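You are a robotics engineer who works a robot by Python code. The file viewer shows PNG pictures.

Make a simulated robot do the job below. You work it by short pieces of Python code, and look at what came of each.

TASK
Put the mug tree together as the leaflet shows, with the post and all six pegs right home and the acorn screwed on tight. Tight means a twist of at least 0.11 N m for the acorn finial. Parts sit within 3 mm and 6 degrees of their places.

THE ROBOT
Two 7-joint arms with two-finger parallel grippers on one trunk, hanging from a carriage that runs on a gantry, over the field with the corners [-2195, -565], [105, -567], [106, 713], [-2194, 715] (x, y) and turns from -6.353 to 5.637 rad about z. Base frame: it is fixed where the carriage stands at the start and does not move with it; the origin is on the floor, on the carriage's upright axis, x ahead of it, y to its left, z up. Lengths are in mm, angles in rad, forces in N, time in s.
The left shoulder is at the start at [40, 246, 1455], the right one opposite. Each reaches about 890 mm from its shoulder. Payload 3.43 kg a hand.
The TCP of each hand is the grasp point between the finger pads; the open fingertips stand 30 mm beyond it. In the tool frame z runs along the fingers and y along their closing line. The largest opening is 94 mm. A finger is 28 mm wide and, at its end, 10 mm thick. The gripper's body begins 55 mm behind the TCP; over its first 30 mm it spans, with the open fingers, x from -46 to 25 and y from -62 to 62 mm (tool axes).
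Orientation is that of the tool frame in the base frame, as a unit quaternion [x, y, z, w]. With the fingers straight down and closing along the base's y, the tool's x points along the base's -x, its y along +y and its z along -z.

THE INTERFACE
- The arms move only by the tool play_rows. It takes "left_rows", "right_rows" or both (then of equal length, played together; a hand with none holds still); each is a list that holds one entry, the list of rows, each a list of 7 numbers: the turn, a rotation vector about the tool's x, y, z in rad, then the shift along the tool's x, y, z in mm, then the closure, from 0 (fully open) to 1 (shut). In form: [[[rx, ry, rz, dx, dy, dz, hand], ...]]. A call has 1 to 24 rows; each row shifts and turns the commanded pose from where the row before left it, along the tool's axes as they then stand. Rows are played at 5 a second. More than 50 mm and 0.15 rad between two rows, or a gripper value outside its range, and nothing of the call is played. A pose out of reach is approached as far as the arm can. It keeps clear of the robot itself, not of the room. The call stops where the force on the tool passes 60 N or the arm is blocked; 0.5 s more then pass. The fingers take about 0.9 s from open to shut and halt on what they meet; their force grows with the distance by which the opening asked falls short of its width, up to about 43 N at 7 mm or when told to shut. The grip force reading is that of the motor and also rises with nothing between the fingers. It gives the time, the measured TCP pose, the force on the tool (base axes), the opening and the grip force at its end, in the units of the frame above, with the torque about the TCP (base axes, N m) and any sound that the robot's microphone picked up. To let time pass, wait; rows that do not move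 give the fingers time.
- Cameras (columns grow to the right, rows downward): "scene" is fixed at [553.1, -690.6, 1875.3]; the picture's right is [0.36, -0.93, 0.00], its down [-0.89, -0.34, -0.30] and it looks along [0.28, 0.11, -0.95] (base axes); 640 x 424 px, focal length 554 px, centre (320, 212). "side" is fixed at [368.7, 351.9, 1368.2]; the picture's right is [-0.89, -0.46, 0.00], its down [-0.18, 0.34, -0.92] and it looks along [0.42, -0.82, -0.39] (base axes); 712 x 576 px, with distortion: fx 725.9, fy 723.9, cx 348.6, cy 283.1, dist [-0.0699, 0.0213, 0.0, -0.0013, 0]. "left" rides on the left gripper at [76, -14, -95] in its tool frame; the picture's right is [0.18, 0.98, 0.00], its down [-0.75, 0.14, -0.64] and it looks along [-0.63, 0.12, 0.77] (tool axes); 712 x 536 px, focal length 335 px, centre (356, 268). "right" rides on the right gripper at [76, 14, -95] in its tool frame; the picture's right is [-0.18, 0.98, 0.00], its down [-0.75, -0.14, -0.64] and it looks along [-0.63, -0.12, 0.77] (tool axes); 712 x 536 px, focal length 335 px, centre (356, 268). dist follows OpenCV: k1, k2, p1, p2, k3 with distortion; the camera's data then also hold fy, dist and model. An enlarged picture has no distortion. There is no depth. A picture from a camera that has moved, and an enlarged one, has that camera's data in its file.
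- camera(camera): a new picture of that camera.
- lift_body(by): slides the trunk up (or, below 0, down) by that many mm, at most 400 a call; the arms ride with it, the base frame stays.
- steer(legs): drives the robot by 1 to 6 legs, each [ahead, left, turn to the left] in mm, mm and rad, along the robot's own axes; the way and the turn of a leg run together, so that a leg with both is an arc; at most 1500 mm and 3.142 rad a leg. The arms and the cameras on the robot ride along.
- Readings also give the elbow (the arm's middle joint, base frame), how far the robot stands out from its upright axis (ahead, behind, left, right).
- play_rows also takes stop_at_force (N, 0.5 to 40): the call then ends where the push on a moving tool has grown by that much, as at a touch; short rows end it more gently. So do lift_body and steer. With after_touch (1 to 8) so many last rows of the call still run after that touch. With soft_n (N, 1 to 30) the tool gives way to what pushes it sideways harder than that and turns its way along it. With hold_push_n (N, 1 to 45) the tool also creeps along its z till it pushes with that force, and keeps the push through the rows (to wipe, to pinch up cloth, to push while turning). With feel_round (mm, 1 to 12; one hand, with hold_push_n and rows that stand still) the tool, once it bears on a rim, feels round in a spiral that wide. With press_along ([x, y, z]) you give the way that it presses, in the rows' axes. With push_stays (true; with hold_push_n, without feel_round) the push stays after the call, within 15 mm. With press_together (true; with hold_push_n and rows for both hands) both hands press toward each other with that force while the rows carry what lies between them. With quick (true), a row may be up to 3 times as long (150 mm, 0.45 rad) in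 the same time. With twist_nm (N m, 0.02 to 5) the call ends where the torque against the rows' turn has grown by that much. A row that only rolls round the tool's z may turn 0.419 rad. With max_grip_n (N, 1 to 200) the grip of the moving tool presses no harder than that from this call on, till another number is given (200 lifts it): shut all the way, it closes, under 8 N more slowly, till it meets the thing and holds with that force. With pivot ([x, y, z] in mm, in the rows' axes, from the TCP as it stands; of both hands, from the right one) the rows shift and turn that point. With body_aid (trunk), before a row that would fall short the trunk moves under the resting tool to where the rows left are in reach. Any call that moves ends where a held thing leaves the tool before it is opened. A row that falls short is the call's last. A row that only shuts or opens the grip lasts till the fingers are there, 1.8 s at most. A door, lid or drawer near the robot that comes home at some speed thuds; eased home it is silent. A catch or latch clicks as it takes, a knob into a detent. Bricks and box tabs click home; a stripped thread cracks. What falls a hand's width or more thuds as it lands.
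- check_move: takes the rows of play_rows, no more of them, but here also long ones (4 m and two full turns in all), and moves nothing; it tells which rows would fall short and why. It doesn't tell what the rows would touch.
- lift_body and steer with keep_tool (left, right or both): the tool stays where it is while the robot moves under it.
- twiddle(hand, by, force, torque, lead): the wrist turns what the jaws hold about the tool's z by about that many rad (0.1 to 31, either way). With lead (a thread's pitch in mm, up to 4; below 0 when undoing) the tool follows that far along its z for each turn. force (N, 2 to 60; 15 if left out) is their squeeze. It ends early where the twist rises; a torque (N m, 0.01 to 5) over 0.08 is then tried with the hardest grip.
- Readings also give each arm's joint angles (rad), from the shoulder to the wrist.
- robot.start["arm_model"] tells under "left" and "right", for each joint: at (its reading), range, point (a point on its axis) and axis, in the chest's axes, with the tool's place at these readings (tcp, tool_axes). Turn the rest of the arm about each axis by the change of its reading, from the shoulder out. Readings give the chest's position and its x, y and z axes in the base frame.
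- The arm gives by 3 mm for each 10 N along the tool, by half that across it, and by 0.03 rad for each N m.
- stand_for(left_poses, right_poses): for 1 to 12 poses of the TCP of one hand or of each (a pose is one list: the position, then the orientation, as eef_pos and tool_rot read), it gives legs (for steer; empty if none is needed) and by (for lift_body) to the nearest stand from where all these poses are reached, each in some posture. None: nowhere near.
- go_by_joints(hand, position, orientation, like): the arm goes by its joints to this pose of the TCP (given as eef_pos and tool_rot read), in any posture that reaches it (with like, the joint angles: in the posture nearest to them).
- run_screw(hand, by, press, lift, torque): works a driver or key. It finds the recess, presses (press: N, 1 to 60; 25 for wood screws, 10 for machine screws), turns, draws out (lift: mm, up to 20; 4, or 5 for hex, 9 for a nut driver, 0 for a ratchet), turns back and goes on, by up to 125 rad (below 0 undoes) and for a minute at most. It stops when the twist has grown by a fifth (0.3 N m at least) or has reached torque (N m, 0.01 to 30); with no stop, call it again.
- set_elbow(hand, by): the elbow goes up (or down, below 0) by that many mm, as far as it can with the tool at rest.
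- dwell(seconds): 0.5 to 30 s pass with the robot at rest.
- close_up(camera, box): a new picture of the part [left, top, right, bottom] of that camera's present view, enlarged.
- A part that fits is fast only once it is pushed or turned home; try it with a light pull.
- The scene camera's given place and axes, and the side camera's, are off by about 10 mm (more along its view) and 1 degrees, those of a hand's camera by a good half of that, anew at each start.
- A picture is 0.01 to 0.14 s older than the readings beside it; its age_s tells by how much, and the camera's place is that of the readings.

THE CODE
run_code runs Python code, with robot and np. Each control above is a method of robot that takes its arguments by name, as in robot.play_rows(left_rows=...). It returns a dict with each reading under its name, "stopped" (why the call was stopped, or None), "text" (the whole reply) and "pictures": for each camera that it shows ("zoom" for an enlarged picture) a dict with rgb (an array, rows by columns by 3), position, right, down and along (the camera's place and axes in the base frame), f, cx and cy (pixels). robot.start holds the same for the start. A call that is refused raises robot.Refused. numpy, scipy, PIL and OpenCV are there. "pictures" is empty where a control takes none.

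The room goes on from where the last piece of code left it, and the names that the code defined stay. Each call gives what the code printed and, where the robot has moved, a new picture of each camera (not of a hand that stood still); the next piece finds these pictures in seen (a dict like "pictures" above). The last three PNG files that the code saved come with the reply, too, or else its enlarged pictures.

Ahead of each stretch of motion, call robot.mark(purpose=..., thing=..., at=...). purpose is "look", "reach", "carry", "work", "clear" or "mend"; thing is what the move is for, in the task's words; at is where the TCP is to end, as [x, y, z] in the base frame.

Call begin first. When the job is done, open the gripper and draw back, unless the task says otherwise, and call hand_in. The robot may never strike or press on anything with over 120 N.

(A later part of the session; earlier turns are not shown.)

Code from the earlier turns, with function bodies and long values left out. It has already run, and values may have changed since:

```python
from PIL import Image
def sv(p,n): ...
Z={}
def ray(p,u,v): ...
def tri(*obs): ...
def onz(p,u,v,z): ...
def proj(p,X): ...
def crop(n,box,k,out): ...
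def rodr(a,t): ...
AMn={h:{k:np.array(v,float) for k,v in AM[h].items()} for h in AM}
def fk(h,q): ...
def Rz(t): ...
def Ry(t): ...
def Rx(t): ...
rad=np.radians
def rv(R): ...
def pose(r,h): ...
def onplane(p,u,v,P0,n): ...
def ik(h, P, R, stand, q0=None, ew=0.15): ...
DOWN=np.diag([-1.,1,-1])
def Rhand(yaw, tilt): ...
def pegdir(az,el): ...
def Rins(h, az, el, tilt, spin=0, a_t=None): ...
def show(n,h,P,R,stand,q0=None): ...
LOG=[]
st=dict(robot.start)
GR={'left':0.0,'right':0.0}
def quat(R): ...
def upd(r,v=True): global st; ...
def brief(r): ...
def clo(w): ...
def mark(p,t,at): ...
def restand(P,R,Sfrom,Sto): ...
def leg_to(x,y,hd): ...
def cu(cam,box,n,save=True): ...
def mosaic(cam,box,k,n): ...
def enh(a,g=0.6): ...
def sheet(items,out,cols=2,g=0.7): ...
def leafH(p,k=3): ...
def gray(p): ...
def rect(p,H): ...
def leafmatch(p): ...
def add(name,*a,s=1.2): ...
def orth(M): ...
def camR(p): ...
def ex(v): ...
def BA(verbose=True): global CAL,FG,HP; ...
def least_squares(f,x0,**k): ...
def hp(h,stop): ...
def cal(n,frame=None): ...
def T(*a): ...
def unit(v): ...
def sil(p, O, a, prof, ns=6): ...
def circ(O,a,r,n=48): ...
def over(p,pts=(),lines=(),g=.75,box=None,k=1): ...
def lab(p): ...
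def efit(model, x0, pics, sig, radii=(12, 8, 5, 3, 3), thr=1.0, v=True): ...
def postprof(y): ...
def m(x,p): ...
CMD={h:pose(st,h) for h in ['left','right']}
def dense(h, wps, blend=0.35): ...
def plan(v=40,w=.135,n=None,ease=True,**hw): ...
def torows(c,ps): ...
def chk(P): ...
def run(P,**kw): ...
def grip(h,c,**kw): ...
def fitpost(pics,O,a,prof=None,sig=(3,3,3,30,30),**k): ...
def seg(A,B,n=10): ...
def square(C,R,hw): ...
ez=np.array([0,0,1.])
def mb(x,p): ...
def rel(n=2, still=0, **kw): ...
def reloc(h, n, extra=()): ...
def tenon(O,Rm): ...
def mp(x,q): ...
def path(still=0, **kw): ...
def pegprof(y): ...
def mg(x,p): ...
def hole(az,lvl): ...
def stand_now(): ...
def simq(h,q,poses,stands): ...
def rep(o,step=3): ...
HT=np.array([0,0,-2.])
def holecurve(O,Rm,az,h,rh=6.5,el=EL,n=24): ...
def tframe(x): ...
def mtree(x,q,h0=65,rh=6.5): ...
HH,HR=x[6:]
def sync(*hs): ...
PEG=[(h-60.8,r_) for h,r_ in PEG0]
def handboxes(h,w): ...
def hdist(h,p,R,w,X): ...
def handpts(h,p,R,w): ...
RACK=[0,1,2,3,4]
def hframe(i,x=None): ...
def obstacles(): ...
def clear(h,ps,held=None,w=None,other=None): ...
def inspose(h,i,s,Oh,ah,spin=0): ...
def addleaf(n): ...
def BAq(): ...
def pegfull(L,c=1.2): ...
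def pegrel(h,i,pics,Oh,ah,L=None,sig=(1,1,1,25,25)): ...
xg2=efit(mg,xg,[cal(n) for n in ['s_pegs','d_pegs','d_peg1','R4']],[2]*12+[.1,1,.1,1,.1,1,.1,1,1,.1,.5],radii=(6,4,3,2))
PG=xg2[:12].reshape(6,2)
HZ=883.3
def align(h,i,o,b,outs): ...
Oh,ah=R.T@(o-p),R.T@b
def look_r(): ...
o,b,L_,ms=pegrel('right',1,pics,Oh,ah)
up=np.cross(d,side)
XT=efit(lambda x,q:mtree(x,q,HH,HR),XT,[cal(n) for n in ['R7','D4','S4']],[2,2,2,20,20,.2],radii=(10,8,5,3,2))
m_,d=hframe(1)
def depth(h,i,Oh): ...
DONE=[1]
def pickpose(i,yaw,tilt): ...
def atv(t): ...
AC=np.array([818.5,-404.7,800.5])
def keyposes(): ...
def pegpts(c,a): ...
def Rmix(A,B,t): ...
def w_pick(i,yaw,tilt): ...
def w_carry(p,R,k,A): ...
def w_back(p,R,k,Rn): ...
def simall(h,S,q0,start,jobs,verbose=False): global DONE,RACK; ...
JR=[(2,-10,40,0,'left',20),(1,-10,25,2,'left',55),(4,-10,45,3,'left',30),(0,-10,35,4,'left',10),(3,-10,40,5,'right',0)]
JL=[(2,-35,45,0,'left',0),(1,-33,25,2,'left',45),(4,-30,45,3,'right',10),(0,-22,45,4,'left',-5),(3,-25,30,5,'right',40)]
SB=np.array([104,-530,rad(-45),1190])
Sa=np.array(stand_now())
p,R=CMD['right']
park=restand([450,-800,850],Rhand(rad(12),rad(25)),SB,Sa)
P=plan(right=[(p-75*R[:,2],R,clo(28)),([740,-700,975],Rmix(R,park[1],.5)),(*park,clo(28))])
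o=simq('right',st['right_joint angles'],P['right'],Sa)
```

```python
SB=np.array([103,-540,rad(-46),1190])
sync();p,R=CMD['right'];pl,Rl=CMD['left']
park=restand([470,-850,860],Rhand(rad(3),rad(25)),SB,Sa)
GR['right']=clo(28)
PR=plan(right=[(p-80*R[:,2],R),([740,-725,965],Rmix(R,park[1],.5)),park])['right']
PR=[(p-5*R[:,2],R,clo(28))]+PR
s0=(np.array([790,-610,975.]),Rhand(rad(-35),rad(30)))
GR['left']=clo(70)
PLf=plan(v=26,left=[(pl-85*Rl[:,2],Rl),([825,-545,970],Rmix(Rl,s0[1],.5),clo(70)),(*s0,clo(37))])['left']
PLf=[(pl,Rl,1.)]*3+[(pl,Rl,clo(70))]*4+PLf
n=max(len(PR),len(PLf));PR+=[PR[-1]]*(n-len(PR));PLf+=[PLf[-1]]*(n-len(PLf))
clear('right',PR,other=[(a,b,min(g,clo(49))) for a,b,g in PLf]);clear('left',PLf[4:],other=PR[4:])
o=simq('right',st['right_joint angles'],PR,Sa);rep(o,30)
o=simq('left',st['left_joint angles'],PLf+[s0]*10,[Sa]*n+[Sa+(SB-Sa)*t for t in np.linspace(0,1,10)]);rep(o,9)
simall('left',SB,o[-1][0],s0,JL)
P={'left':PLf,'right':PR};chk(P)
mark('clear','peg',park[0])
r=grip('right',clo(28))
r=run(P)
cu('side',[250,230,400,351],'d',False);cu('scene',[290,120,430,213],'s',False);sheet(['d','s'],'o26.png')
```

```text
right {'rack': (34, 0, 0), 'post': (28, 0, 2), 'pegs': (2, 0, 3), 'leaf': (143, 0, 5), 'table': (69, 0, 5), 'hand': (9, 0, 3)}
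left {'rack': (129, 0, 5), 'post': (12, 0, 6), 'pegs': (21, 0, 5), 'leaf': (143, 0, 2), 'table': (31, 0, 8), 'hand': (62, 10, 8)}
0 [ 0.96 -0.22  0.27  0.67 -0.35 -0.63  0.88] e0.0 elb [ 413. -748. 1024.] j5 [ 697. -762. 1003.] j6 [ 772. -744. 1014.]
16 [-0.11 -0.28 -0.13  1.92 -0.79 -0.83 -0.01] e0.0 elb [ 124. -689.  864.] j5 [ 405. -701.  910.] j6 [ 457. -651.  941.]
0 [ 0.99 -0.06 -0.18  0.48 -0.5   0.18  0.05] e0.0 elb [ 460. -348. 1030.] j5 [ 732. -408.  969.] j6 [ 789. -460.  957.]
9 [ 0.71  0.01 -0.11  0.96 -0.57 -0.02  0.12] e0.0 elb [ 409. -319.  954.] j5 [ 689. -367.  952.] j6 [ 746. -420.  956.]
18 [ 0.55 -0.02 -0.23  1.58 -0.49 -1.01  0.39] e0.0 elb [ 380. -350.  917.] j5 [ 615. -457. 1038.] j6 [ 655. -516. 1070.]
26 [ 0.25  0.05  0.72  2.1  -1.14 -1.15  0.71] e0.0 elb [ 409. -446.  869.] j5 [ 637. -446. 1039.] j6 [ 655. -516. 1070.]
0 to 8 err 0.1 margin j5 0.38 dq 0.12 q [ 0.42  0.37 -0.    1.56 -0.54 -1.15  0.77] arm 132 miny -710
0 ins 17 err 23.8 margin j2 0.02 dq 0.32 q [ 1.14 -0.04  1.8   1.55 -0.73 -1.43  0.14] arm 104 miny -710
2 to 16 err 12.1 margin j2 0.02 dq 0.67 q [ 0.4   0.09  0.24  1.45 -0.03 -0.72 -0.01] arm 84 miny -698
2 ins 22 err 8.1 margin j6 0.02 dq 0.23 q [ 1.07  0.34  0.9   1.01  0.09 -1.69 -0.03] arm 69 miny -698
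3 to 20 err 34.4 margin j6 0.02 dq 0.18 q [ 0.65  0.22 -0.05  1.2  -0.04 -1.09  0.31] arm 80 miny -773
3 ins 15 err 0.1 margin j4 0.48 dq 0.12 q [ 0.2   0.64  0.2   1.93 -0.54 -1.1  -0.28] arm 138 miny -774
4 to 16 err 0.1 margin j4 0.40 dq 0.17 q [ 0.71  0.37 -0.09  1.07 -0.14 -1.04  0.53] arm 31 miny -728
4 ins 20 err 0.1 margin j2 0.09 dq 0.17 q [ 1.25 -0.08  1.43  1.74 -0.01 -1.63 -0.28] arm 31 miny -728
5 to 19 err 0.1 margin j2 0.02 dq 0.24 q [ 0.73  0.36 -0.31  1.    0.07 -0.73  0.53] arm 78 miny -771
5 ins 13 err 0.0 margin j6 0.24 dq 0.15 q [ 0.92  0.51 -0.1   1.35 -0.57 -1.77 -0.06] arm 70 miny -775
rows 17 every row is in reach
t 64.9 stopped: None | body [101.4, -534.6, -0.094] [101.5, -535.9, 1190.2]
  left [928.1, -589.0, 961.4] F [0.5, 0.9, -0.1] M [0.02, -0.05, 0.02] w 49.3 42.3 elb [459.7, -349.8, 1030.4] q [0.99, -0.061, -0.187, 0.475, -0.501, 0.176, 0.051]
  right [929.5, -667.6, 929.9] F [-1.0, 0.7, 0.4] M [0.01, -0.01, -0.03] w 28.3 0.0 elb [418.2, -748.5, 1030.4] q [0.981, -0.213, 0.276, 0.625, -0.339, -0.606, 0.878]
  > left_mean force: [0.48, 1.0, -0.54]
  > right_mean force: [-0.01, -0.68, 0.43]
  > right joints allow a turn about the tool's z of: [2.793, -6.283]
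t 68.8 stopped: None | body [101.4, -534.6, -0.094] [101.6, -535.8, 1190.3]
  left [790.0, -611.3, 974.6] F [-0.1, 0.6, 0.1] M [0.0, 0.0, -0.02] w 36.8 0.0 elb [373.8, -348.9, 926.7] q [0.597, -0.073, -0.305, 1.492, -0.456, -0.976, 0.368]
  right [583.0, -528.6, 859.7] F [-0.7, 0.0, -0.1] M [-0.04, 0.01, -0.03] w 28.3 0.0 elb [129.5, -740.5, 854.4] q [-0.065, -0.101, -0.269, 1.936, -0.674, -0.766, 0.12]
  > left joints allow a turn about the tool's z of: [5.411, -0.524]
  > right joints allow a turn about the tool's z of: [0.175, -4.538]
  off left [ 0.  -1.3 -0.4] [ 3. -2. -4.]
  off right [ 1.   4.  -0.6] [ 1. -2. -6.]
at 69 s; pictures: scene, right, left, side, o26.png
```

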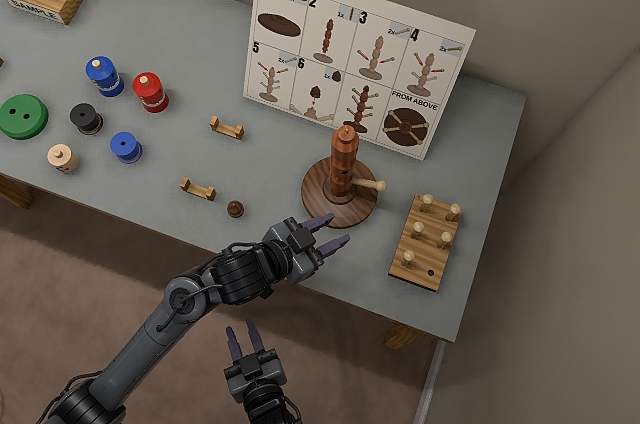

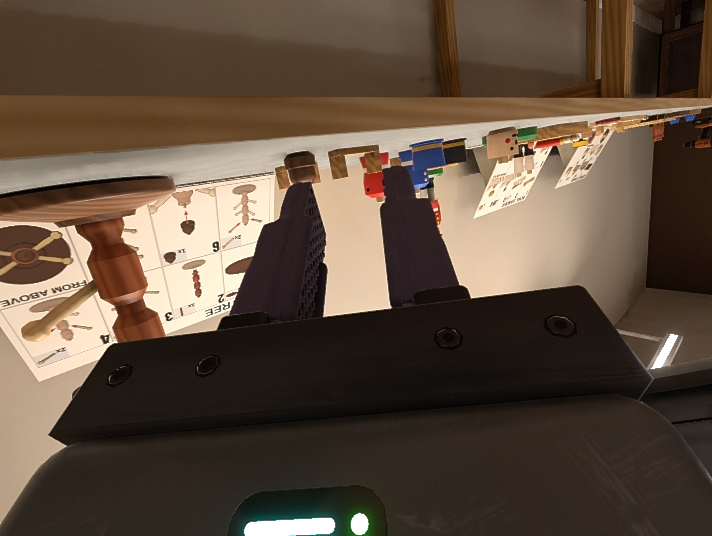

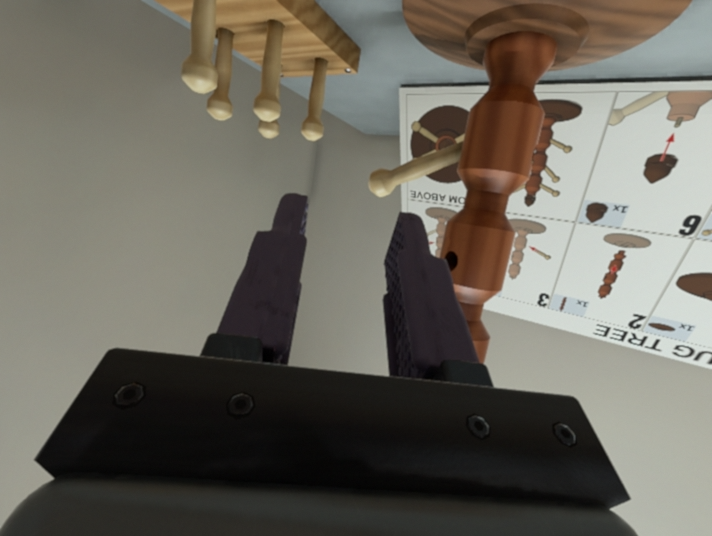

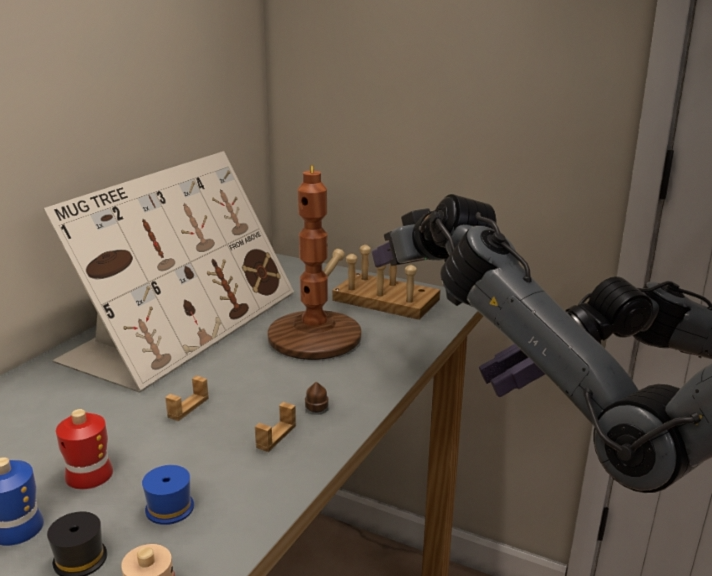

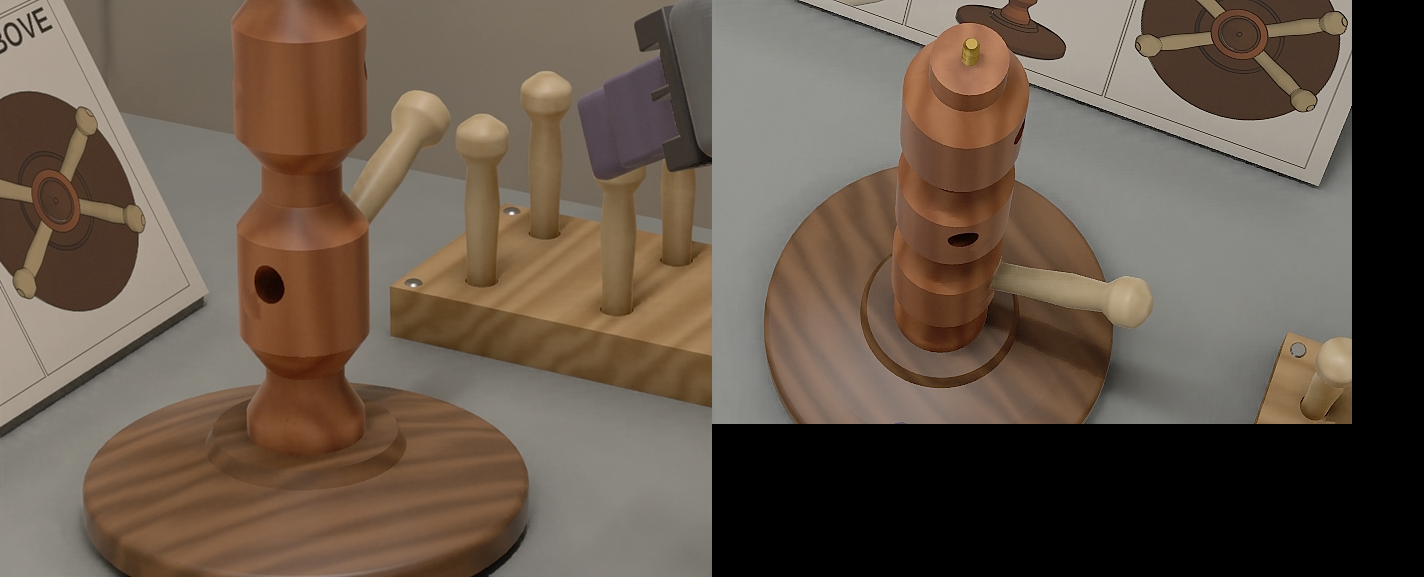

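```python
mosaic('left',[150,0,712,380],3,'L10');print(addleaf('L10'));reloc('left','L10')
mosaic('right',[0,130,340,390],3,'R8');print(addleaf('R8'));reloc('right','R8')
def fixed(): mosaic('scene',[280,90,420,225],6,'S4');mosaic('side',[255,150,373,350],6,'D4')
fixed()
def pegcheck(pics,ids=None):
    for i in ids or DONE:
        m_,d=hframe(i);side=unit(np.cross(ez,d));F=np.array([d,side,np.cross(d,side)])
        o,b=fitpost(pics,m_+63*d,d,PEG,sig=(3,3,3,25,25),radii=(9,6,4,3),v=False)
        print('peg',i,'head (out,side,up)',(F@(o-m_)).round(2),'deg',np.degrees(F@b)[1:].round(2))
pics=[cal(n) for n in ['L10','R8','D4','S4']]
XT=efit(lambda x,q:mtree(x,q,HH,HR),XT,pics,[2,2,2,20,20,3],radii=(10,8,5,3,2));pegcheck(pics)
Sa=np.array(stand_now());sync()
o=simq('left',st['left_joint angles'],[CMD['left']]*10,[Sa+(SB-Sa)*t for t in np.linspace(0,1,10)]);rep(o,9)
print([restand(x,np.eye(3),Sa,SB)[0].round() for x in simq('right',st['right_joint angles'],[CMD['right']],Sa)[0][2][[1,3,4,5]]])
mark('reach','peg',CMD['left'][0])
r=upd(robot.steer(legs=[leg_to(*SB[:3])],keep_tool='left'));sync()
Image.new('RGB',(8,8)).save('z1.png')
```

```text
35
reloc left 35 [ 0.07  0.66  0.12 -2.06 -1.39 -0.82] rms 0.1882269195493379
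41
reloc right 41 [-1.39 -1.07 -0.55 -2.26 -2.32  4.06] rms 0.5650877591086944
fit [ 931.1  -591.54  834.1    -0.03   -1.23  -31.62] 
 +- [0.05 0.03 0.03 0.26 0.35 0.13] [(196, 0.49), (161, 0.27), (297, 0.26), (134, 0.48)]
peg 1 head (out,side,up) [63.18 -1.23 -4.35] deg [-0.9  -3.41]
0 [ 0.6  -0.07 -0.3   1.49 -0.46 -0.97  0.37] e0.0 elb [ 375. -348.  928.] j5 [ 613. -458. 1039.] j6 [ 655. -516. 1069.]
9 [ 0.24  0.06  0.71  2.1  -1.12 -1.15  0.71] e0.0 elb [ 409. -443.  868.] j5 [ 637. -447. 1039.] j6 [ 655. -516. 1069.]
[array([ -46., -740., 1190.]), array([  -9., -717.,  853.]), array([ 226., -866.,  913.]), array([ 299., -856.,  938.])]
t 74.9 stopped: None | body [107.2, -543.5, -0.798] [102.9, -541.1, 1190.4]
  left [791.0, -609.8, 973.8] F [0.6, -0.4, -1.5] M [0.02, 0.04, -0.02] w 36.8 0.1 elb [405.5, -449.8, 866.9] q [0.246, 0.042, 0.721, 2.105, -1.117, -1.157, 0.682]
  right [472.3, -847.8, 859.6] F [-0.5, -0.5, -0.4] M [-0.03, -0.03, -0.04] w 28.3 0.0 elb [-7.8, -717.2, 853.4] q [-0.065, -0.101, -0.267, 1.934, -0.677, -0.766, 0.124]
at 75 s; pictures: scene, right, side, z1.png
```

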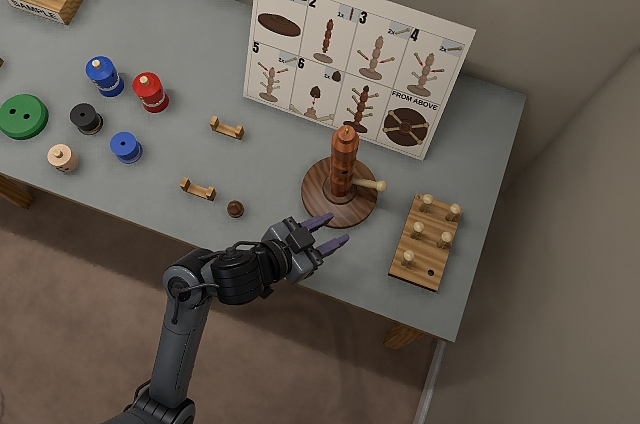

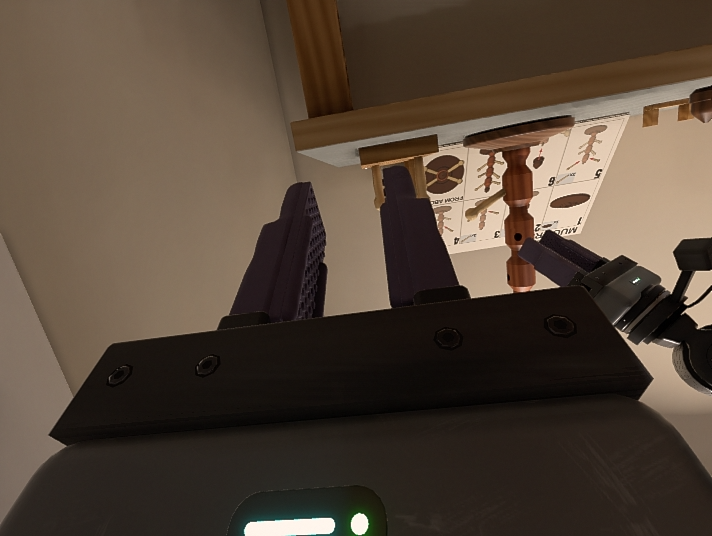

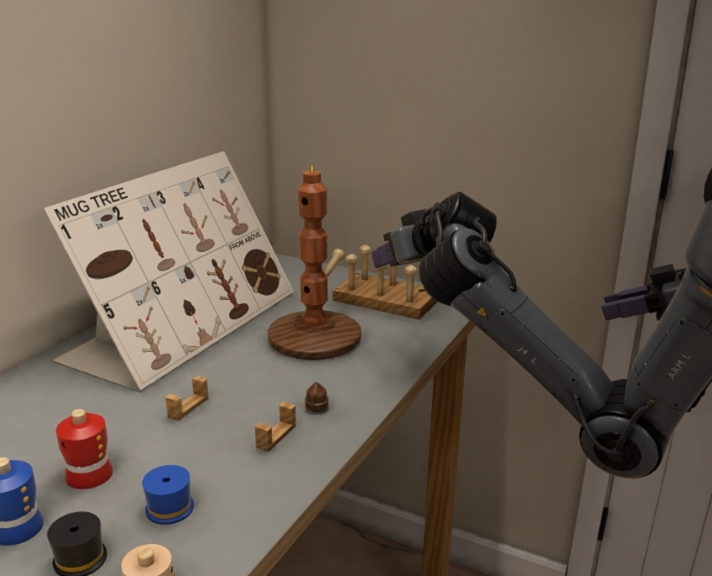

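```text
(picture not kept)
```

```python
mosaic('right',[410,100,640,295],5,'R9');print(addleaf('R9'))
BAq()
fixed();mosaic('left',[150,0,712,380],3,'L11');reloc('left','L11')
pics=[cal(n) for n in ['L11','R9','D4','S4']]
XT=efit(lambda x,q:mtree(x,q,HH,HR),XT,pics,[2,2,2,20,20,3],radii=(10,8,5,3,2));pegcheck(pics)
xg2=efit(mg,xg2,[cal(n) for n in ['s_pegs','d_pegs','d_peg1','R4']],[2]*12+[.1,1,.1,1,.1,1,.1,1,1,.1,.5],radii=(6,4,3,2))
PG=xg2[:12].reshape(6,2);HZ=822+(xg2[19]+xg2[20])/2
lo,hi=AMn['left']['range'].T
def score(o):
    Q=np.array([a[0] for a in o]);return max(a[1] for a in o),np.minimum(Q-lo,hi-Q).min(),np.abs(np.diff(Q,axis=0)).max()
def trial(start,q,W):
    s=CMD['left'];CMD['left']=start;ps=plan(v=36,left=W)['left'];CMD['left']=s
    o=simq('left',q,ps,stand_now());return o,ps
res=[]
for yaw in(-20,-35):
  for tilt in(35,42):
    wp=w_pick(2,yaw,tilt);o1,_=trial(CMD['left'],st['left_joint angles'],wp)
    for spin in(-10,10,30,45):
        A=inspose('left',0,93,HT,atv(tilt),spin);B=inspose('left',0,62,HT,atv(tilt),spin)
        o2,_=trial(wp[1][:2],o1[-1][0],w_carry(*wp[1][:2],0,A)+[B]);w2=w_pick(1,-28,27);o3,_=trial(B,o2[-1][0],w_back(*B,0,w2[0][1])+w2)
        print(yaw,tilt,spin,np.round(score(o1+o2+o3),2),o2[-1][0].round(2))
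Image.new('RGB',(8,8)).save('z2.png')
```

```text
46
cost 101.66107497352621 6 1385
R8 rms 0.56 [('k27', [-4.9, -0.5])]
s_pegs rms 1.04 [('r2b', [-3.2, 0.5])]
finger rfb -1 1 [-0.5  6. ]
scene [-8.6  6.3 24.4  6.9  9.2  4.1] +- [0.9 0.8 0.8 0.9 0.8 0.6]
side [-4.7  7.   0.3 -1.9 -6.6 -3.5] +- [0.8 0.8 0.9 0.7 0.6 0.8]
left [ 6.   1.3  2.3 -8.5  3.  -2.6] +- [0.2 0.2 0.4 1.1 0.9 0.8]
right [-4.2  0.5 -4.9 -5.7  4.8 -1.8] +- [0.2 0.2 0.4 0.9 0.7 0.7]
('left', 4) [-0.5 -0.7 -0.3  0.9  1.4  0.4]
('left', 5) [ 0.5 -0.1  1.7  0.1 -0.3  0.6]
('left', 25) [ 0.2 -0.5  0.3  0.3 -0.3 -0.7]
('left', 32) [ 0.2  0.6  0.2 -1.4 -0.8 -0.3]
('right', 2) [ 0.1  0.2 -0.1 -0.3 -0.5 -0.6]
('right', 4) [-0.3 -0.2  0.2 -0.4 -0.7 -0.4]
('right', 5) [-0.2 -0.  -0.4  0.1  1.2  0.6]
('right', 21) [ 0.4  0.6  0.1  0.3  0.1 -0.1]
('right', 22) [ 0.1  0.4 -0.3  0.6  1.7 -0.5]
('right', 25) [ 0.4 -0.  -0.   0.5  0.  -0.4]
('right', 32) [-0.9 -0.5 -0.5 -1.4 -1.4  3.4]
('right', 33) [ 0.   0.3 -0.   0.4 -0.1 -1.4]
[13.64  47.93  29.638]

reloc left 34 [-0.46  0.52  0.45 -0.48 -2.63 -0.35] rms 0.17256655703284635
fit [ 931.19 -591.72  834.41   -0.31   -2.65  -31.55] 
 +- [0.05 0.03 0.03 0.22 0.31 0.12] [(191, 0.48), (266, 0.25), (298, 0.27), (131, 0.26)]
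peg 1 head (out,side,up) [63.15 -1.39 -4.45] deg [-0.95 -3.5 ]
fit [ 950.79 -764.17  890.83 -764.26  830.78 -764.11  950.71 -820.15  890.75 -820.17  830.79 -820.24    5.92   12.3     7.14   33.21    5.92   50.42   10.44
   57.52   65.7     3.8    71.05] 
 +- [0.06 0.06 0.05 0.05 0.03 0.03 0.07 0.06 0.04 0.06 0.03 0.04 0.02 0.74 0.03 0.46 0.04 0.11 0.02 0.1  0.09 0.1  0.11] [(266, 0.25), (430, 0.24), (184, 0.26), (300, 0.51)]
-20 35 -10 [0.09 0.03 0.47] [ 0.54  0.07  1.26  1.5  -1.06 -0.67  0.95]
-20 35 10 [21.95  0.02  0.43] [ 0.91 -0.17  1.47  1.67 -0.46 -1.18  0.34]
-20 35 30 [0.1  0.25 0.42] [ 0.68 -0.05  0.94  1.66  0.26 -1.29  0.43]
-20 35 45 [0.1  0.25 0.42] [ 0.58  0.18  0.64  1.57  0.48 -1.48  0.71]
-20 42 -10 [17.08  0.02  0.91] [ 1.26  0.02  2.04  1.49 -0.91 -1.46 -0.05]
-20 42 10 [65.81  0.02  0.41] [ 1.05 -0.14  1.55  1.64 -0.24 -1.35  0.03]
-20 42 30 [0.09 0.15 0.32] [ 0.74 -0.03  1.06  1.63  0.04 -1.41  0.52]
-20 42 45 [0.1  0.18 0.32] [ 0.65  0.13  0.82  1.55  0.16 -1.54  0.85]
-35 35 -10 [0.09 0.02 0.46] [ 0.51  0.08  1.22  1.51 -1.04 -0.65  0.98]
-35 35 10 [14.12  0.02  0.43] [ 0.8  -0.13  1.38  1.66 -0.59 -1.14  0.58]
-35 35 30 [0.09 0.22 0.23] [ 0.62 -0.01  0.92  1.67  0.04 -1.3   0.68]
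-35 35 45 [0.09 0.28 0.23] [ 0.55  0.18  0.67  1.58  0.22 -1.48  0.94]
-35 42 -10 [16.78  0.02  0.93] [ 1.25  0.03  2.03  1.48 -0.95 -1.46 -0.  ]
-35 42 10 [32.92  0.02  0.47] [ 0.97 -0.11  1.53  1.62 -0.52 -1.33  0.33]
-35 42 30 [0.07 0.12 0.21] [ 0.71 -0.    1.07  1.62 -0.21 -1.4   0.76]
-35 42 45 [0.1  0.19 0.18] [ 0.64  0.14  0.86  1.55 -0.1  -1.54  1.06]
at 75 s; pictures: z2.png
```

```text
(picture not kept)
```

```python
NI=[30]
def out(items,cols=3): NI[0]+=1;sheet(items,'o%d.png'%NI[0],cols)
def inhand(O,a,sig=(2,2,2,8,8),radii=(24,14,8,4,3)):
    mosaic('left',[270,0,440,320],4,'Lp');q=cal('Lp','tool');O,a=fitpost([q],O,a,PEG,sig=sig,radii=radii,v=False);print('in hand',O.round(2),a.round(3))
    return O,a,over(q,[sil(q,O,a,PEG)],k=.4)
def pick(i,yaw,tilt,pre=()):
    global Oh,ah
    sync();wp=w_pick(i,yaw,tilt);P=plan(v=36,left=list(pre)+wp);clear('left',P['left']);chk(P)
    mark('reach','peg',wp[1][0]);r=run(P)
    if r['stopped']: return False
    p,R=pose(st,'left');O0=R.T@(np.array([*PG[i],HZ])-p);print('by reading',O0.round(2))
    Oh,ah,im=inhand(O0,R.T@ez);e=Oh-HT
    if np.abs(e).max()>5: out([im]);return False
    if abs(e[0])>1.3 or abs(e[1])>1.3 or abs(e[2])>3:
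        rel(left=R@e,n=1);Oh=HT.copy()
    grip('left',1.);Oh,ah,im2=inhand(Oh*[1,0,1],ah,radii=(12,8,4,3));out([im,im2]);RACK.remove(i);return True
pick(2,-33,42)
```

```text
left {'rack': (7, 5, 2), 'post': (79, 0, 2), 'pegs': (85, 7, 0), 'leaf': (200, 7, 2), 'table': (30, 7, 2), 'hand': (214, 4, 8)}
rows 8 every row is in reach
t 76.8 stopped: None | body [107.2, -543.5, -0.798] [102.9, -541.1, 1190.4]
  left [832.3, -765.1, 882.0] F [0.7, 0.5, 0.0] M [-0.02, 0.0, -0.03] w 36.8 0.0 elb [502.7, -418.1, 911.1] q [0.391, 0.38, -0.054, 1.593, -0.37, -1.126, 0.7]
  right [472.4, -847.8, 859.6] F [-0.2, 1.5, -0.6] M [-0.01, -0.02, -0.04] w 28.3 0.2 elb [-13.0, -718.5, 851.4] q [-0.065, -0.101, -0.267, 1.934, -0.675, -0.768, 0.124]
  > left joints allow a turn about the tool's z of: [5.585, -2.618]
  off left [ 0.3 -0.2 -0.3] [1. 3. 3.]
by reading [ 0.02  0.01 -2.43]
in hand [ 1.48  0.11 -2.11] [-0.75  -0.    -0.662]
t 77.3 stopped: None | body [107.2, -543.5, -0.798] [102.9, -541.1, 1190.4]
  left [831.0, -764.7, 882.2] F [-0.4, 0.3, -0.5] M [0.0, -0.03, 0.0] w 36.8 0.0 elb [499.1, -414.1, 909.3] q [0.386, 0.38, -0.054, 1.599, -0.368, -1.126, 0.702]
  right [472.3, -847.8, 859.5] F [0.7, -0.1, 0.0] M [-0.01, -0.02, 0.02] w 28.3 0.1 elb [-6.9, -718.6, 852.9] q [-0.065, -0.101, -0.267, 1.934, -0.677, -0.768, 0.124]
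  > left joints allow a turn about the tool's z of: [5.585, -2.618]
t 78.1 stopped: None | body [107.2, -543.5, -0.798] [103.0, -541.1, 1190.4]
  left [831.1, -764.5, 882.2] F [-0.8, 0.6, 0.0] M [-0.03, -0.01, -0.02] w 19.5 43.6 elb [499.1, -414.1, 909.3] q [0.386, 0.38, -0.054, 1.599, -0.368, -1.126, 0.702]
  right [472.4, -847.8, 859.6] F [0.4, -0.1, -0.3] M [-0.03, -0.05, 0.0] w 28.3 0.0 elb [-6.9, -718.6, 852.9] q [-0.065, -0.101, -0.267, 1.934, -0.677, -0.766, 0.124]
  > left_mean force: [-0.14, 0.09, 0.07]
  > right_mean force: [-0.02, 0.36, -0.11]
  > left joints allow a turn about the tool's z of: [5.585, -2.618]
in hand [-0.33 -0.05 -1.56] [-0.755 -0.005 -0.655]
at 78 s; pictures: scene, left, side, o31.png
```

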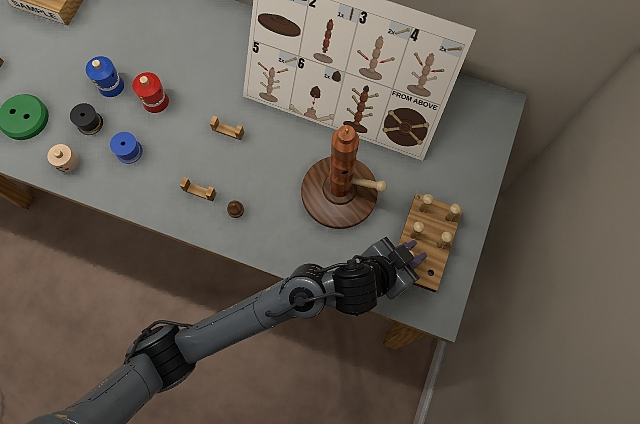

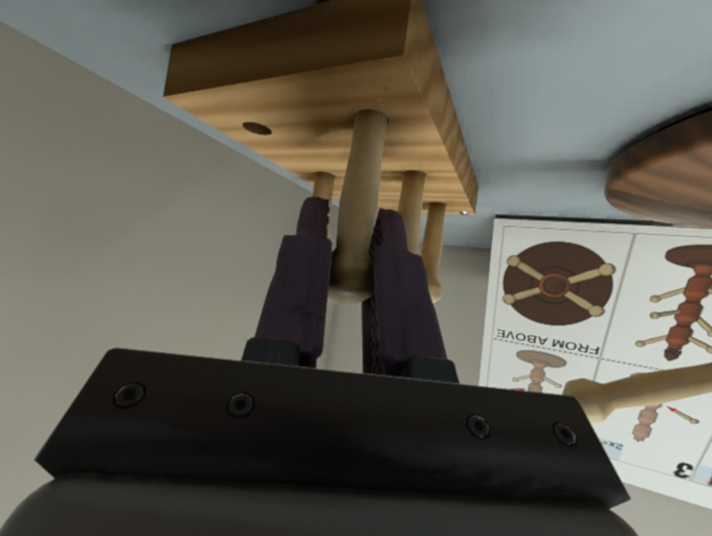

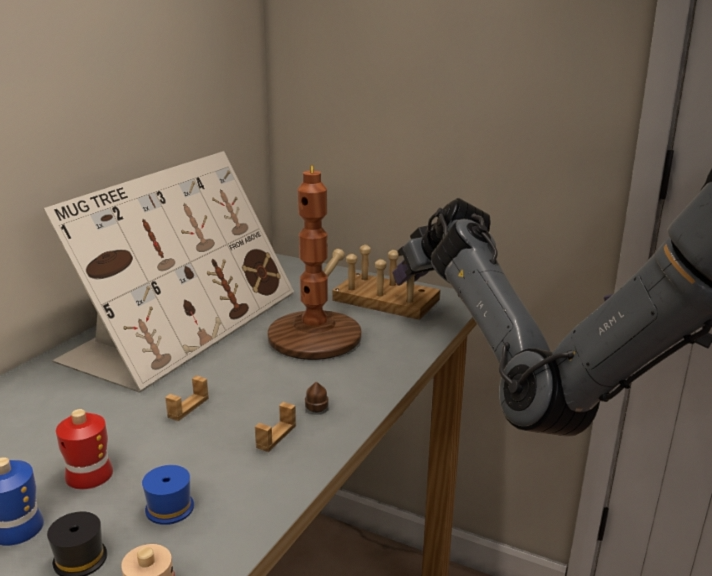

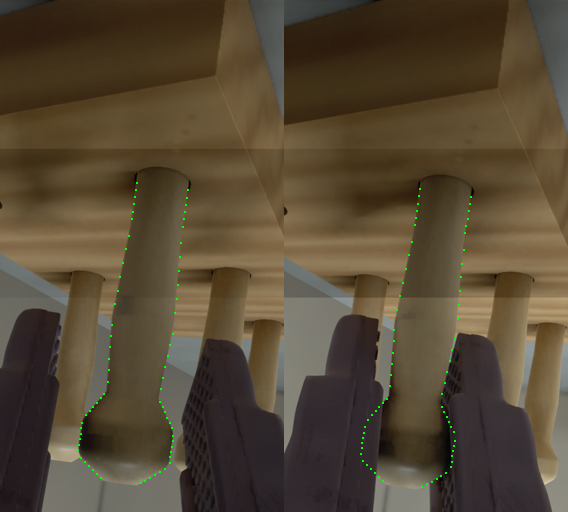

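```python
SHOW=['left']
def brief(r):
    print('t',r.get('time_s'),'stopped:',r.get('stopped'),'| chest',r.get('chest position'))
    for h in SHOW:
        print(' ',h,r[h+'_eef_pos'],'F',r.get(h+'_mean force',r[h+'_ft_force']),'M',r[h+'_moment'],'w',r[h+'_grip_width'],r[h+'_finger_force'],'q',np.round(r[h+'_joint angles'],2))
    for l in r['text'].split('\n'):
        if not l.startswith(('time_s','left_','right_','left joints','right joints','trunk travel','robot x','stands out','chest')): print('  >',l)
def carry(k,side,spin,go=True,W=None):
    sync();p,R=CMD['left'];A=inspose(side,k,95,Oh,ah,spin)
    P=plan(v=34,left=w_carry(p,R,k,A) if W is None else W(p,R,A));P['left']=[(p+[0,0,5],R,1.)]+P['left']
    B=inspose(side,k,62,Oh,ah,spin)
    clear('left',P['left'],(Oh,ah));clear('left',[(*B,clo(30))]);o=simq('left',st['left_joint angles'],P['left']+[B],stand_now());print(np.round(score(o),2),o[-1][0].round(2));chk(P)
    if go and score(o)[0]<2:
        mark('carry','peg',A[0]);return run(P)
def survey(k):
    global XT,Oh,ah,o,b
    fixed();mosaic('left',[100,0,712,350],3,'Lw');mosaic('right',[430,100,640,295],6,'Rw');reloc('right','Rw')
    try: reloc('left','Lw')
    except Exception as e: print('no leaflet',e)
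    ext=[cal(n) for n in['Rw','D4','S4']]
    XT=efit(lambda x,q:mtree(x,q,HH,HR),XT,ext,[1,1,1,10,10,.3],radii=(8,5,3,2))
    pics=[cal('Lw')]+ext
    o,b,L_,ms=pegrel('left',k,pics,Oh,ah)
    p,R=hp('left',len(LOG));Oh,ah=R.T@(o-p),R.T@b;ims=[]
    for q,m_ in zip(pics,ms):
        u,v=proj(q,hframe(k)[0]+15*hframe(k)[1]).astype(int);s=int(42*q['f']/((hframe(k)[0]-q['position'])@q['along'])*(.8 if q['cam']=='left' else 1))
        ims.append(over(q,[m_,mtree(XT,q,HH,HR)],box=(u-s,v-s,u+s,v+s),k=230/s))
    out(ims,4)
r=carry(0,'left',38)
if r and not r['stopped']: survey(0)
```

```text
left {'rack': (11, 1, 2), 'peg-rack': (38, 0), 'post': (57, 18, 5), 'peg-post': (10, 18), 'pegs': (87, 0, 0), 'peg-pegs': (39, 18), 'leaf': (147, 18, 5), 'peg-leaf': (159, 18), 'table': (35, 0, 5), 'hand': (218, 0, 8), 'peg-hand': (304, 5)}
left {'rack': (208, 0, 5), 'post': (30, 0, 6), 'pegs': (60, 0, 5), 'leaf': (138, 0, 5), 'table': (65, 0, 2), 'hand': (426, 0, 8)}
[0.07 0.26 0.12] [ 0.64  0.07  0.92  1.6  -0.08 -1.46  0.9 ]
rows 19 every row is in reach
t 82.4 stopped: None | chest [103.5, -540.8, 1191.2]
  left [934.4, -486.7, 945.0] F [0.8, -0.7, 0.0] M [0.02, 0.0, -0.03] w 19.5 42.8 q [ 0.68  0.09  0.98  1.62 -0.08 -1.52  0.84]
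  off left [-0.   0.6 -0.9] [-6. -1. -1.]
reloc right 44 [ 0.03  0.56 -0.24  0.52 -0.45 -1.26] rms 0.2328240211020166
reloc left 24 [1.31 0.4  0.52 0.67 0.26 2.41] rms 0.3136642096403327
fit [ 931.2  -591.78  834.42   -0.56   -2.79  -31.58] 
 +- [0.05 0.04 0.04 0.25 0.34 0.13] [(283, 0.26), (199, 0.29), (123, 0.25)]
fit [-0.09 -0.14  0.19 -3.79 30.05 82.91] 
 +- [0.07 0.05 0.06 0.66 1.67 0.08] [(129, 0.45), (130, 0.38), (53, 1.17), (130, 0.46)]
head (out,side,up) [95.67 -1.1  -0.59] tip [12.79 -2.84 -1.98] angle [1.2  0.96] in hand [-0.16 -0.18 -1.7 ] [-0.735 -0.008 -0.678]
at 82 s; pictures: scene, left, side, o32.png
```

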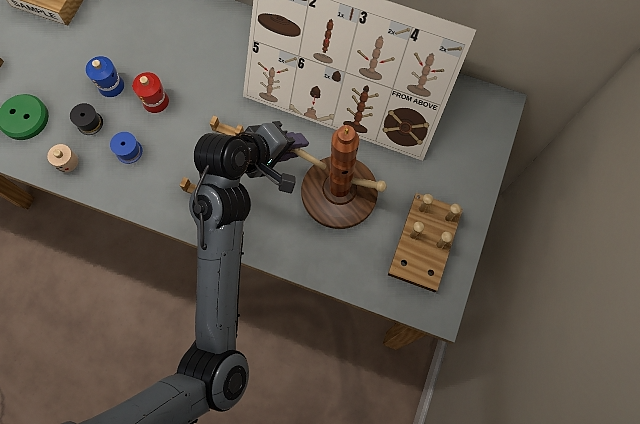

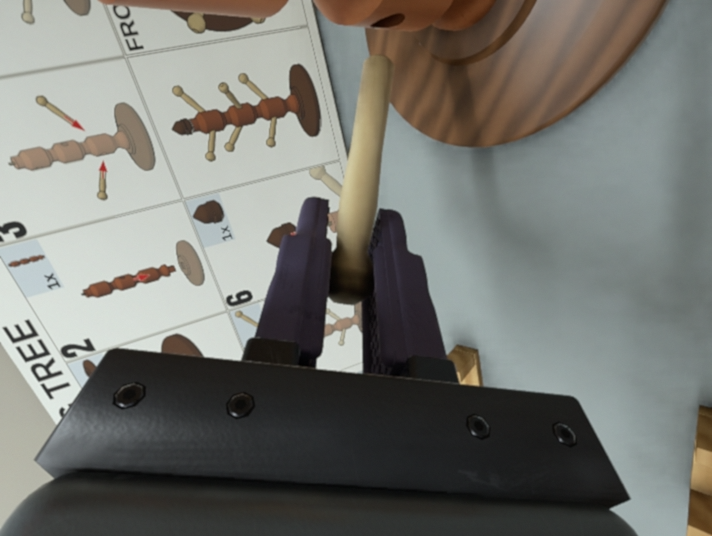

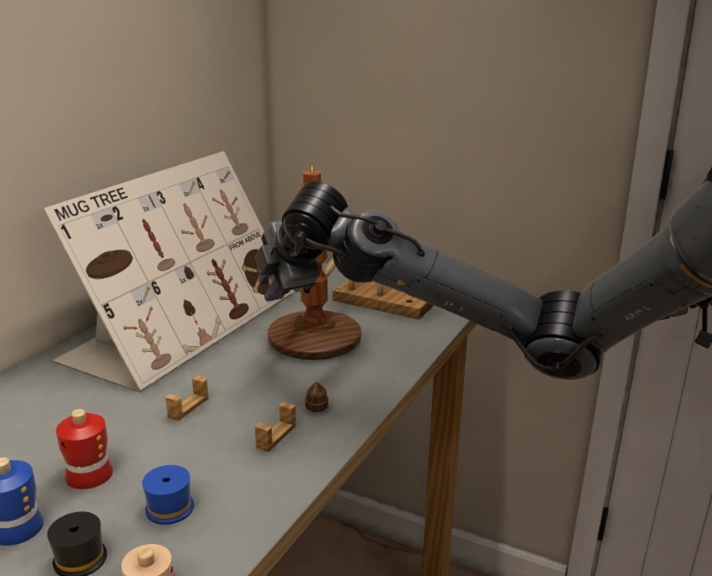

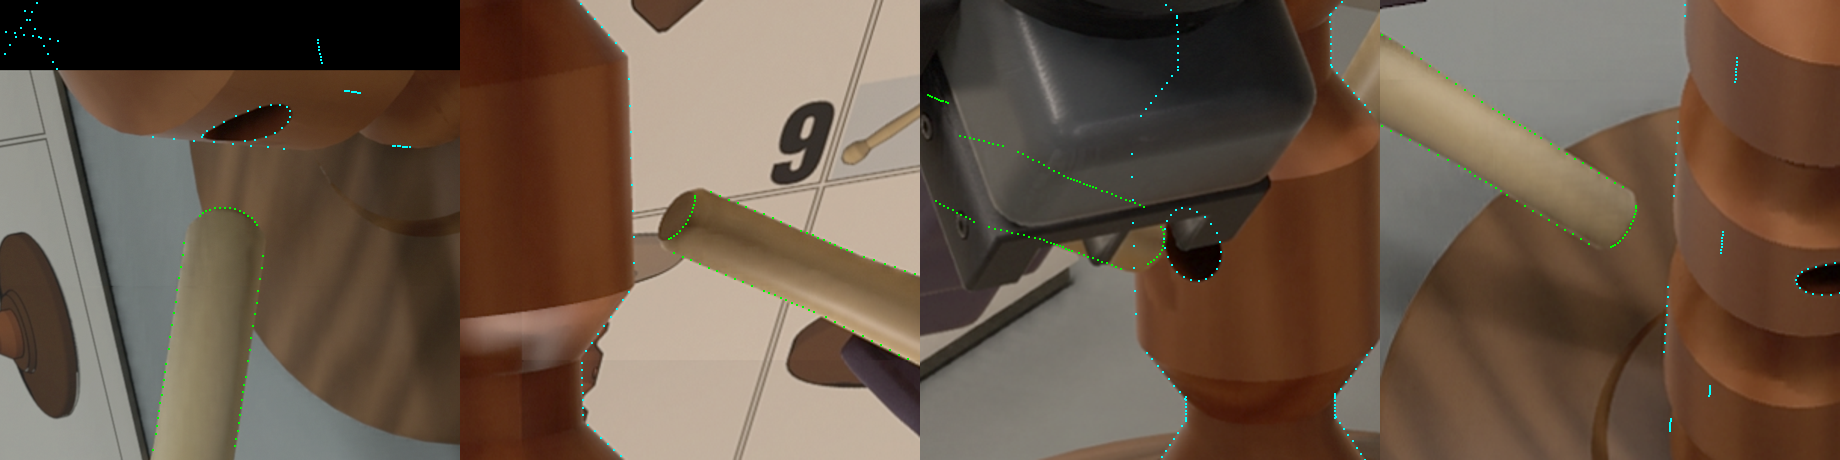

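```python
def insert(k,outs=(9.5,6.5,4,2,0,-3,-7,-11,-15,-18,-20,-21)):
    global XT
    L=align('left',k,o,b,outs);p=pose(st,'left')[0];mark('work','peg',p+L[-1][0])
    r=path(left=L,still=2,stop_at_force=3.5);X0=XT.copy()
    fixed();mosaic('right',[430,100,640,295],6,'Rw');reloc('right','Rw');ext=[cal(n) for n in['Rw','D4','S4']]
    XT=efit(lambda x,q:mtree(x,q,HH,HR),XT,ext,[1,1,1,20,20,1],radii=(14,8,5,3,2))
    p,R=pose(st,'left');depth('left',k,Oh);m_,d=hframe(k);side=unit(np.cross(ez,d));F=np.array([d,side,np.cross(d,side)])
    o_,b_=fitpost([ext[0],ext[2]],p+R@Oh,R@ah,PEG,sig=(1.5,1.5,1.5,20,20),radii=(9,6,4,3),v=False);print('seen',(F@(o_-m_)).round(2),np.degrees(F@b_)[1:].round(2))
    cu('left',[300,50,450,163],'a',False);out([Image.fromarray(enh(Z['a']['rgb'])).resize((400,301))])
insert(0)
```

```text
t 85.3 stopped: None | chest [103.7, -540.6, 1191.2]
  left [931.3, -516.2, 929.2] F [-0.09, 1.33, 2.14] M [-0.09, -0.03, 0.01] w 19.5 42.7 q [ 0.67  0.06  0.95  1.6  -0.07 -1.48  0.86]
reloc right 41 [-0.12  0.62 -0.26  0.39 -0.54 -1.18] rms 0.09865852047261164
fit [ 931.17 -591.86  834.77   17.64   -6.52  -31.47] 
 +- [0.05 0.04 0.04 0.26 0.34 0.14] [(289, 0.28), (194, 0.48), (127, 0.26)]
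head vs hole [62.26  2.01 -2.19]
seen [62.8   0.12 -1.24] [-0.07 -0.98]
at 85 s; pictures: scene, left, side, o33.png
```

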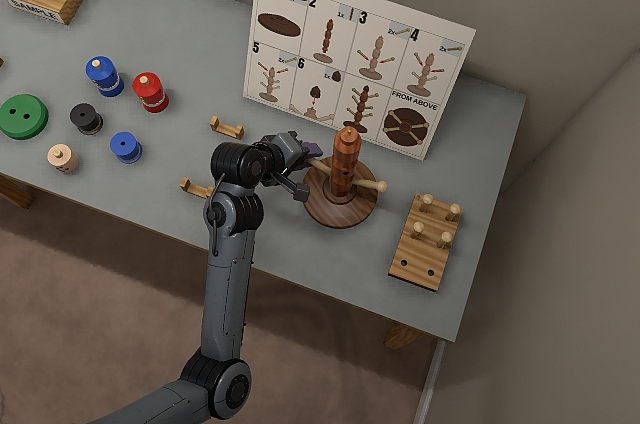

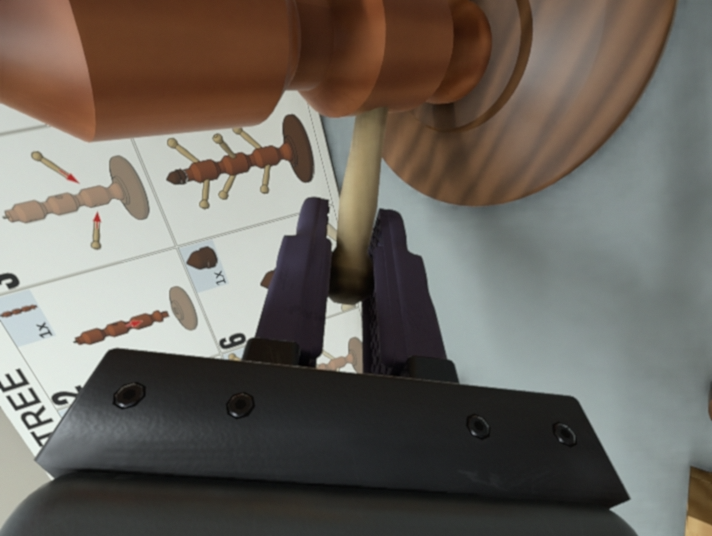

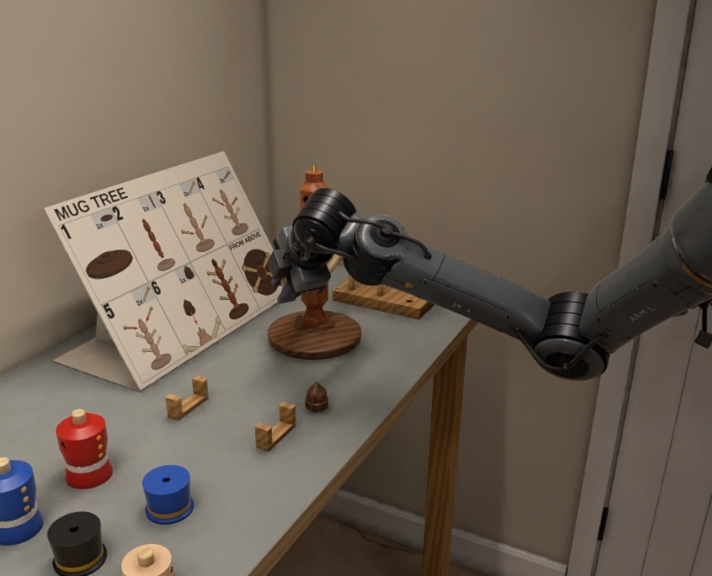

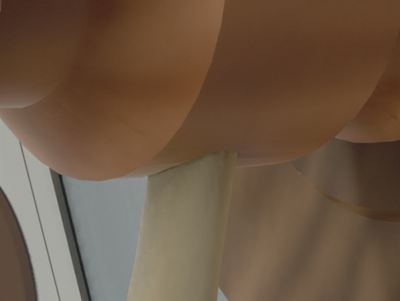

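```python
def release(k):
    global XT
    mark('clear','peg',pose(st,'left')[0]);grip('left',clo(37));DONE.append(k)
    fixed();mosaic('right',[430,100,640,295],6,'Rw');reloc('right','Rw');ext=[cal(n) for n in['Rw','D4','S4']]
    XT=efit(lambda x,q:mtree(x,q,HH,HR),[*XT[:3],0,-2.5,XT[5]],ext,[1,1,1,20,20,1],radii=(14,8,5,3,2));pegcheck(ext);sync()
release(0)
def search(prev,i,k,side,yaws,tilts,spins,nxt):
  for yaw in yaws:
   for tilt in tilts:
    wp=w_pick(i,yaw,tilt);o1,ps=trial(CMD['left'],st['left_joint angles'],w_back(*CMD['left'],prev,wp[0][1])+wp);print(yaw,tilt,np.round(score(o1),2),end=' ');clear('left',ps)
    for spin in spins:
        A=inspose(side,k,95,HT,atv(tilt),spin);B=inspose(side,k,62,HT,atv(tilt),spin)
        o2,_=trial(wp[1][:2],o1[-1][0],w_carry(*wp[1][:2],k,A)+[B]);w2=w_pick(*nxt);o3,_=trial(B,o2[-1][0],w_back(*B,k,w2[0][1])+w2)
        print('   ',spin,np.round(score(o2),2),np.round(score(o3),2),o2[-1][0].round(2))
search(0,1,2,'left',(-22,),(27,33),(30,45,60),(4,-25,42))
out([Image.new('RGB',(8,8))])
```

```text
t 86.3 stopped: None | chest [103.5, -540.7, 1191.1]
  left [932.5, -516.0, 928.9] F [-0.42, 0.87, 1.16] M [-0.02, 0.02, 0.0] w 37.1 0.0 q [ 0.67  0.06  0.95  1.6  -0.07 -1.48  0.85]
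reloc right 41 [-0.1   0.34 -0.24  0.65 -0.36 -1.38] rms 0.29007828274947184
fit [ 931.33 -591.75  834.41   -1.24   -2.57  -31.33] 
 +- [0.05 0.04 0.04 0.25 0.32 0.14] [(288, 0.26), (195, 0.29), (122, 0.25)]
peg 1 head (out,side,up) [63.25 -1.21 -4.42] deg [-0.86 -3.41]
peg 0 head (out,side,up) [62.43  0.37 -0.75] deg [0.62 0.59]
-22 27 [0.07 0.28 0.22] left {'rack': (7, 15, 2), 'post': (30, 0, 5), 'pegs': (6, 0, 5), 'leaf': (148, 17, 2), 'table': (29, 17, 8), 'hand': (211, 13, 9)}
    30 [26.14  0.02  0.38] [32.72  0.02  0.2 ] [ 1.16  0.34  1.21  0.93 -0.21 -1.71 -0.05]
    45 [15.91  0.02  0.25] [28.6   0.02  0.2 ] [ 1.09  0.37  0.96  0.95 -0.22 -1.71  0.23]
    60 [15.02  0.02  0.25] [31.69  0.02  0.2 ] [ 1.07  0.43  0.69  0.9  -0.15 -1.72  0.43]
-22 33 [0.06 0.29 0.17] left {'rack': (7, 15, 2), 'post': (30, 0, 5), 'pegs': (6, 0, 5), 'leaf': (148, 17, 2), 'table': (32, 17, 5), 'hand': (216, 13, 8)}
    30 [51.22  0.02  0.31] [49.77  0.02  0.23] [ 1.19  0.42  1.14  0.78 -0.07 -1.75 -0.15]
    45 [44.5   0.02  0.28] [45.82  0.02  0.22] [ 1.15  0.43  0.91  0.81 -0.05 -1.74  0.09]
    60 [45.85  0.02  0.35] [49.13  0.02  0.23] [ 1.15  0.48  0.66  0.74 -0.02 -1.75  0.31]
at 87 s; pictures: scene, left, side, o34.png
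```

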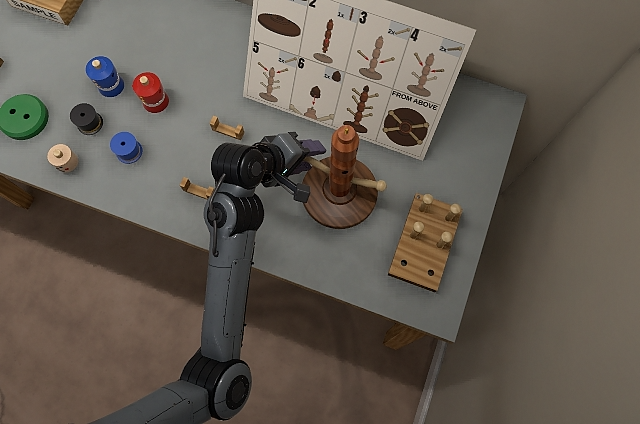

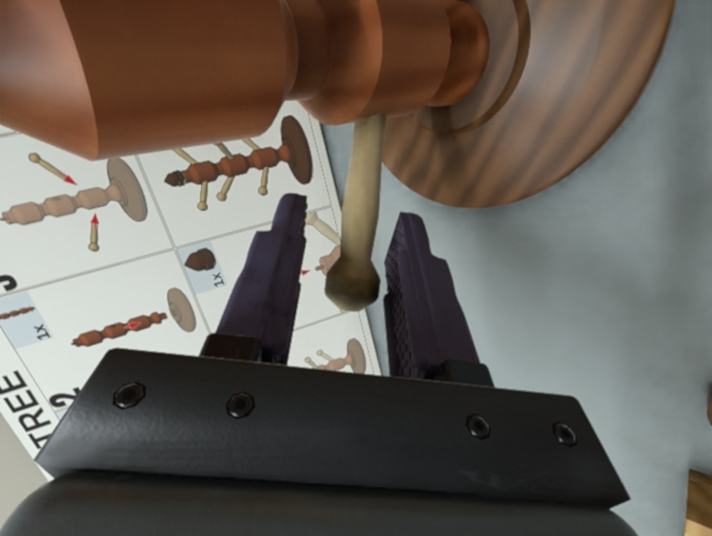

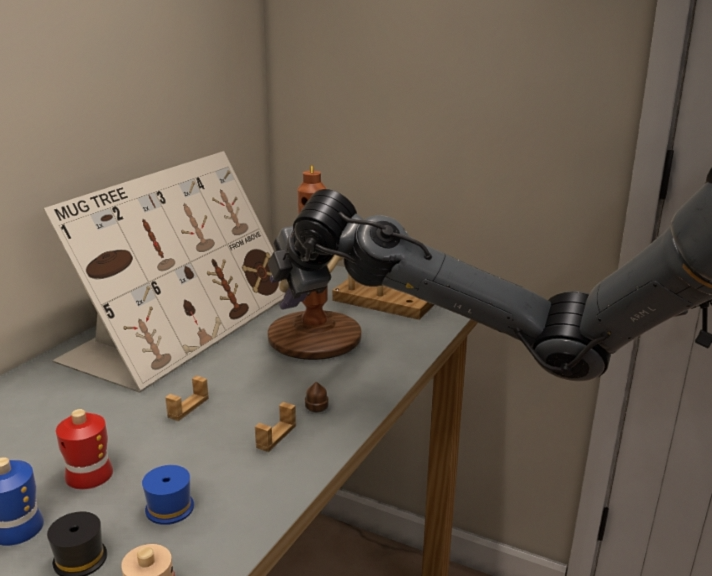

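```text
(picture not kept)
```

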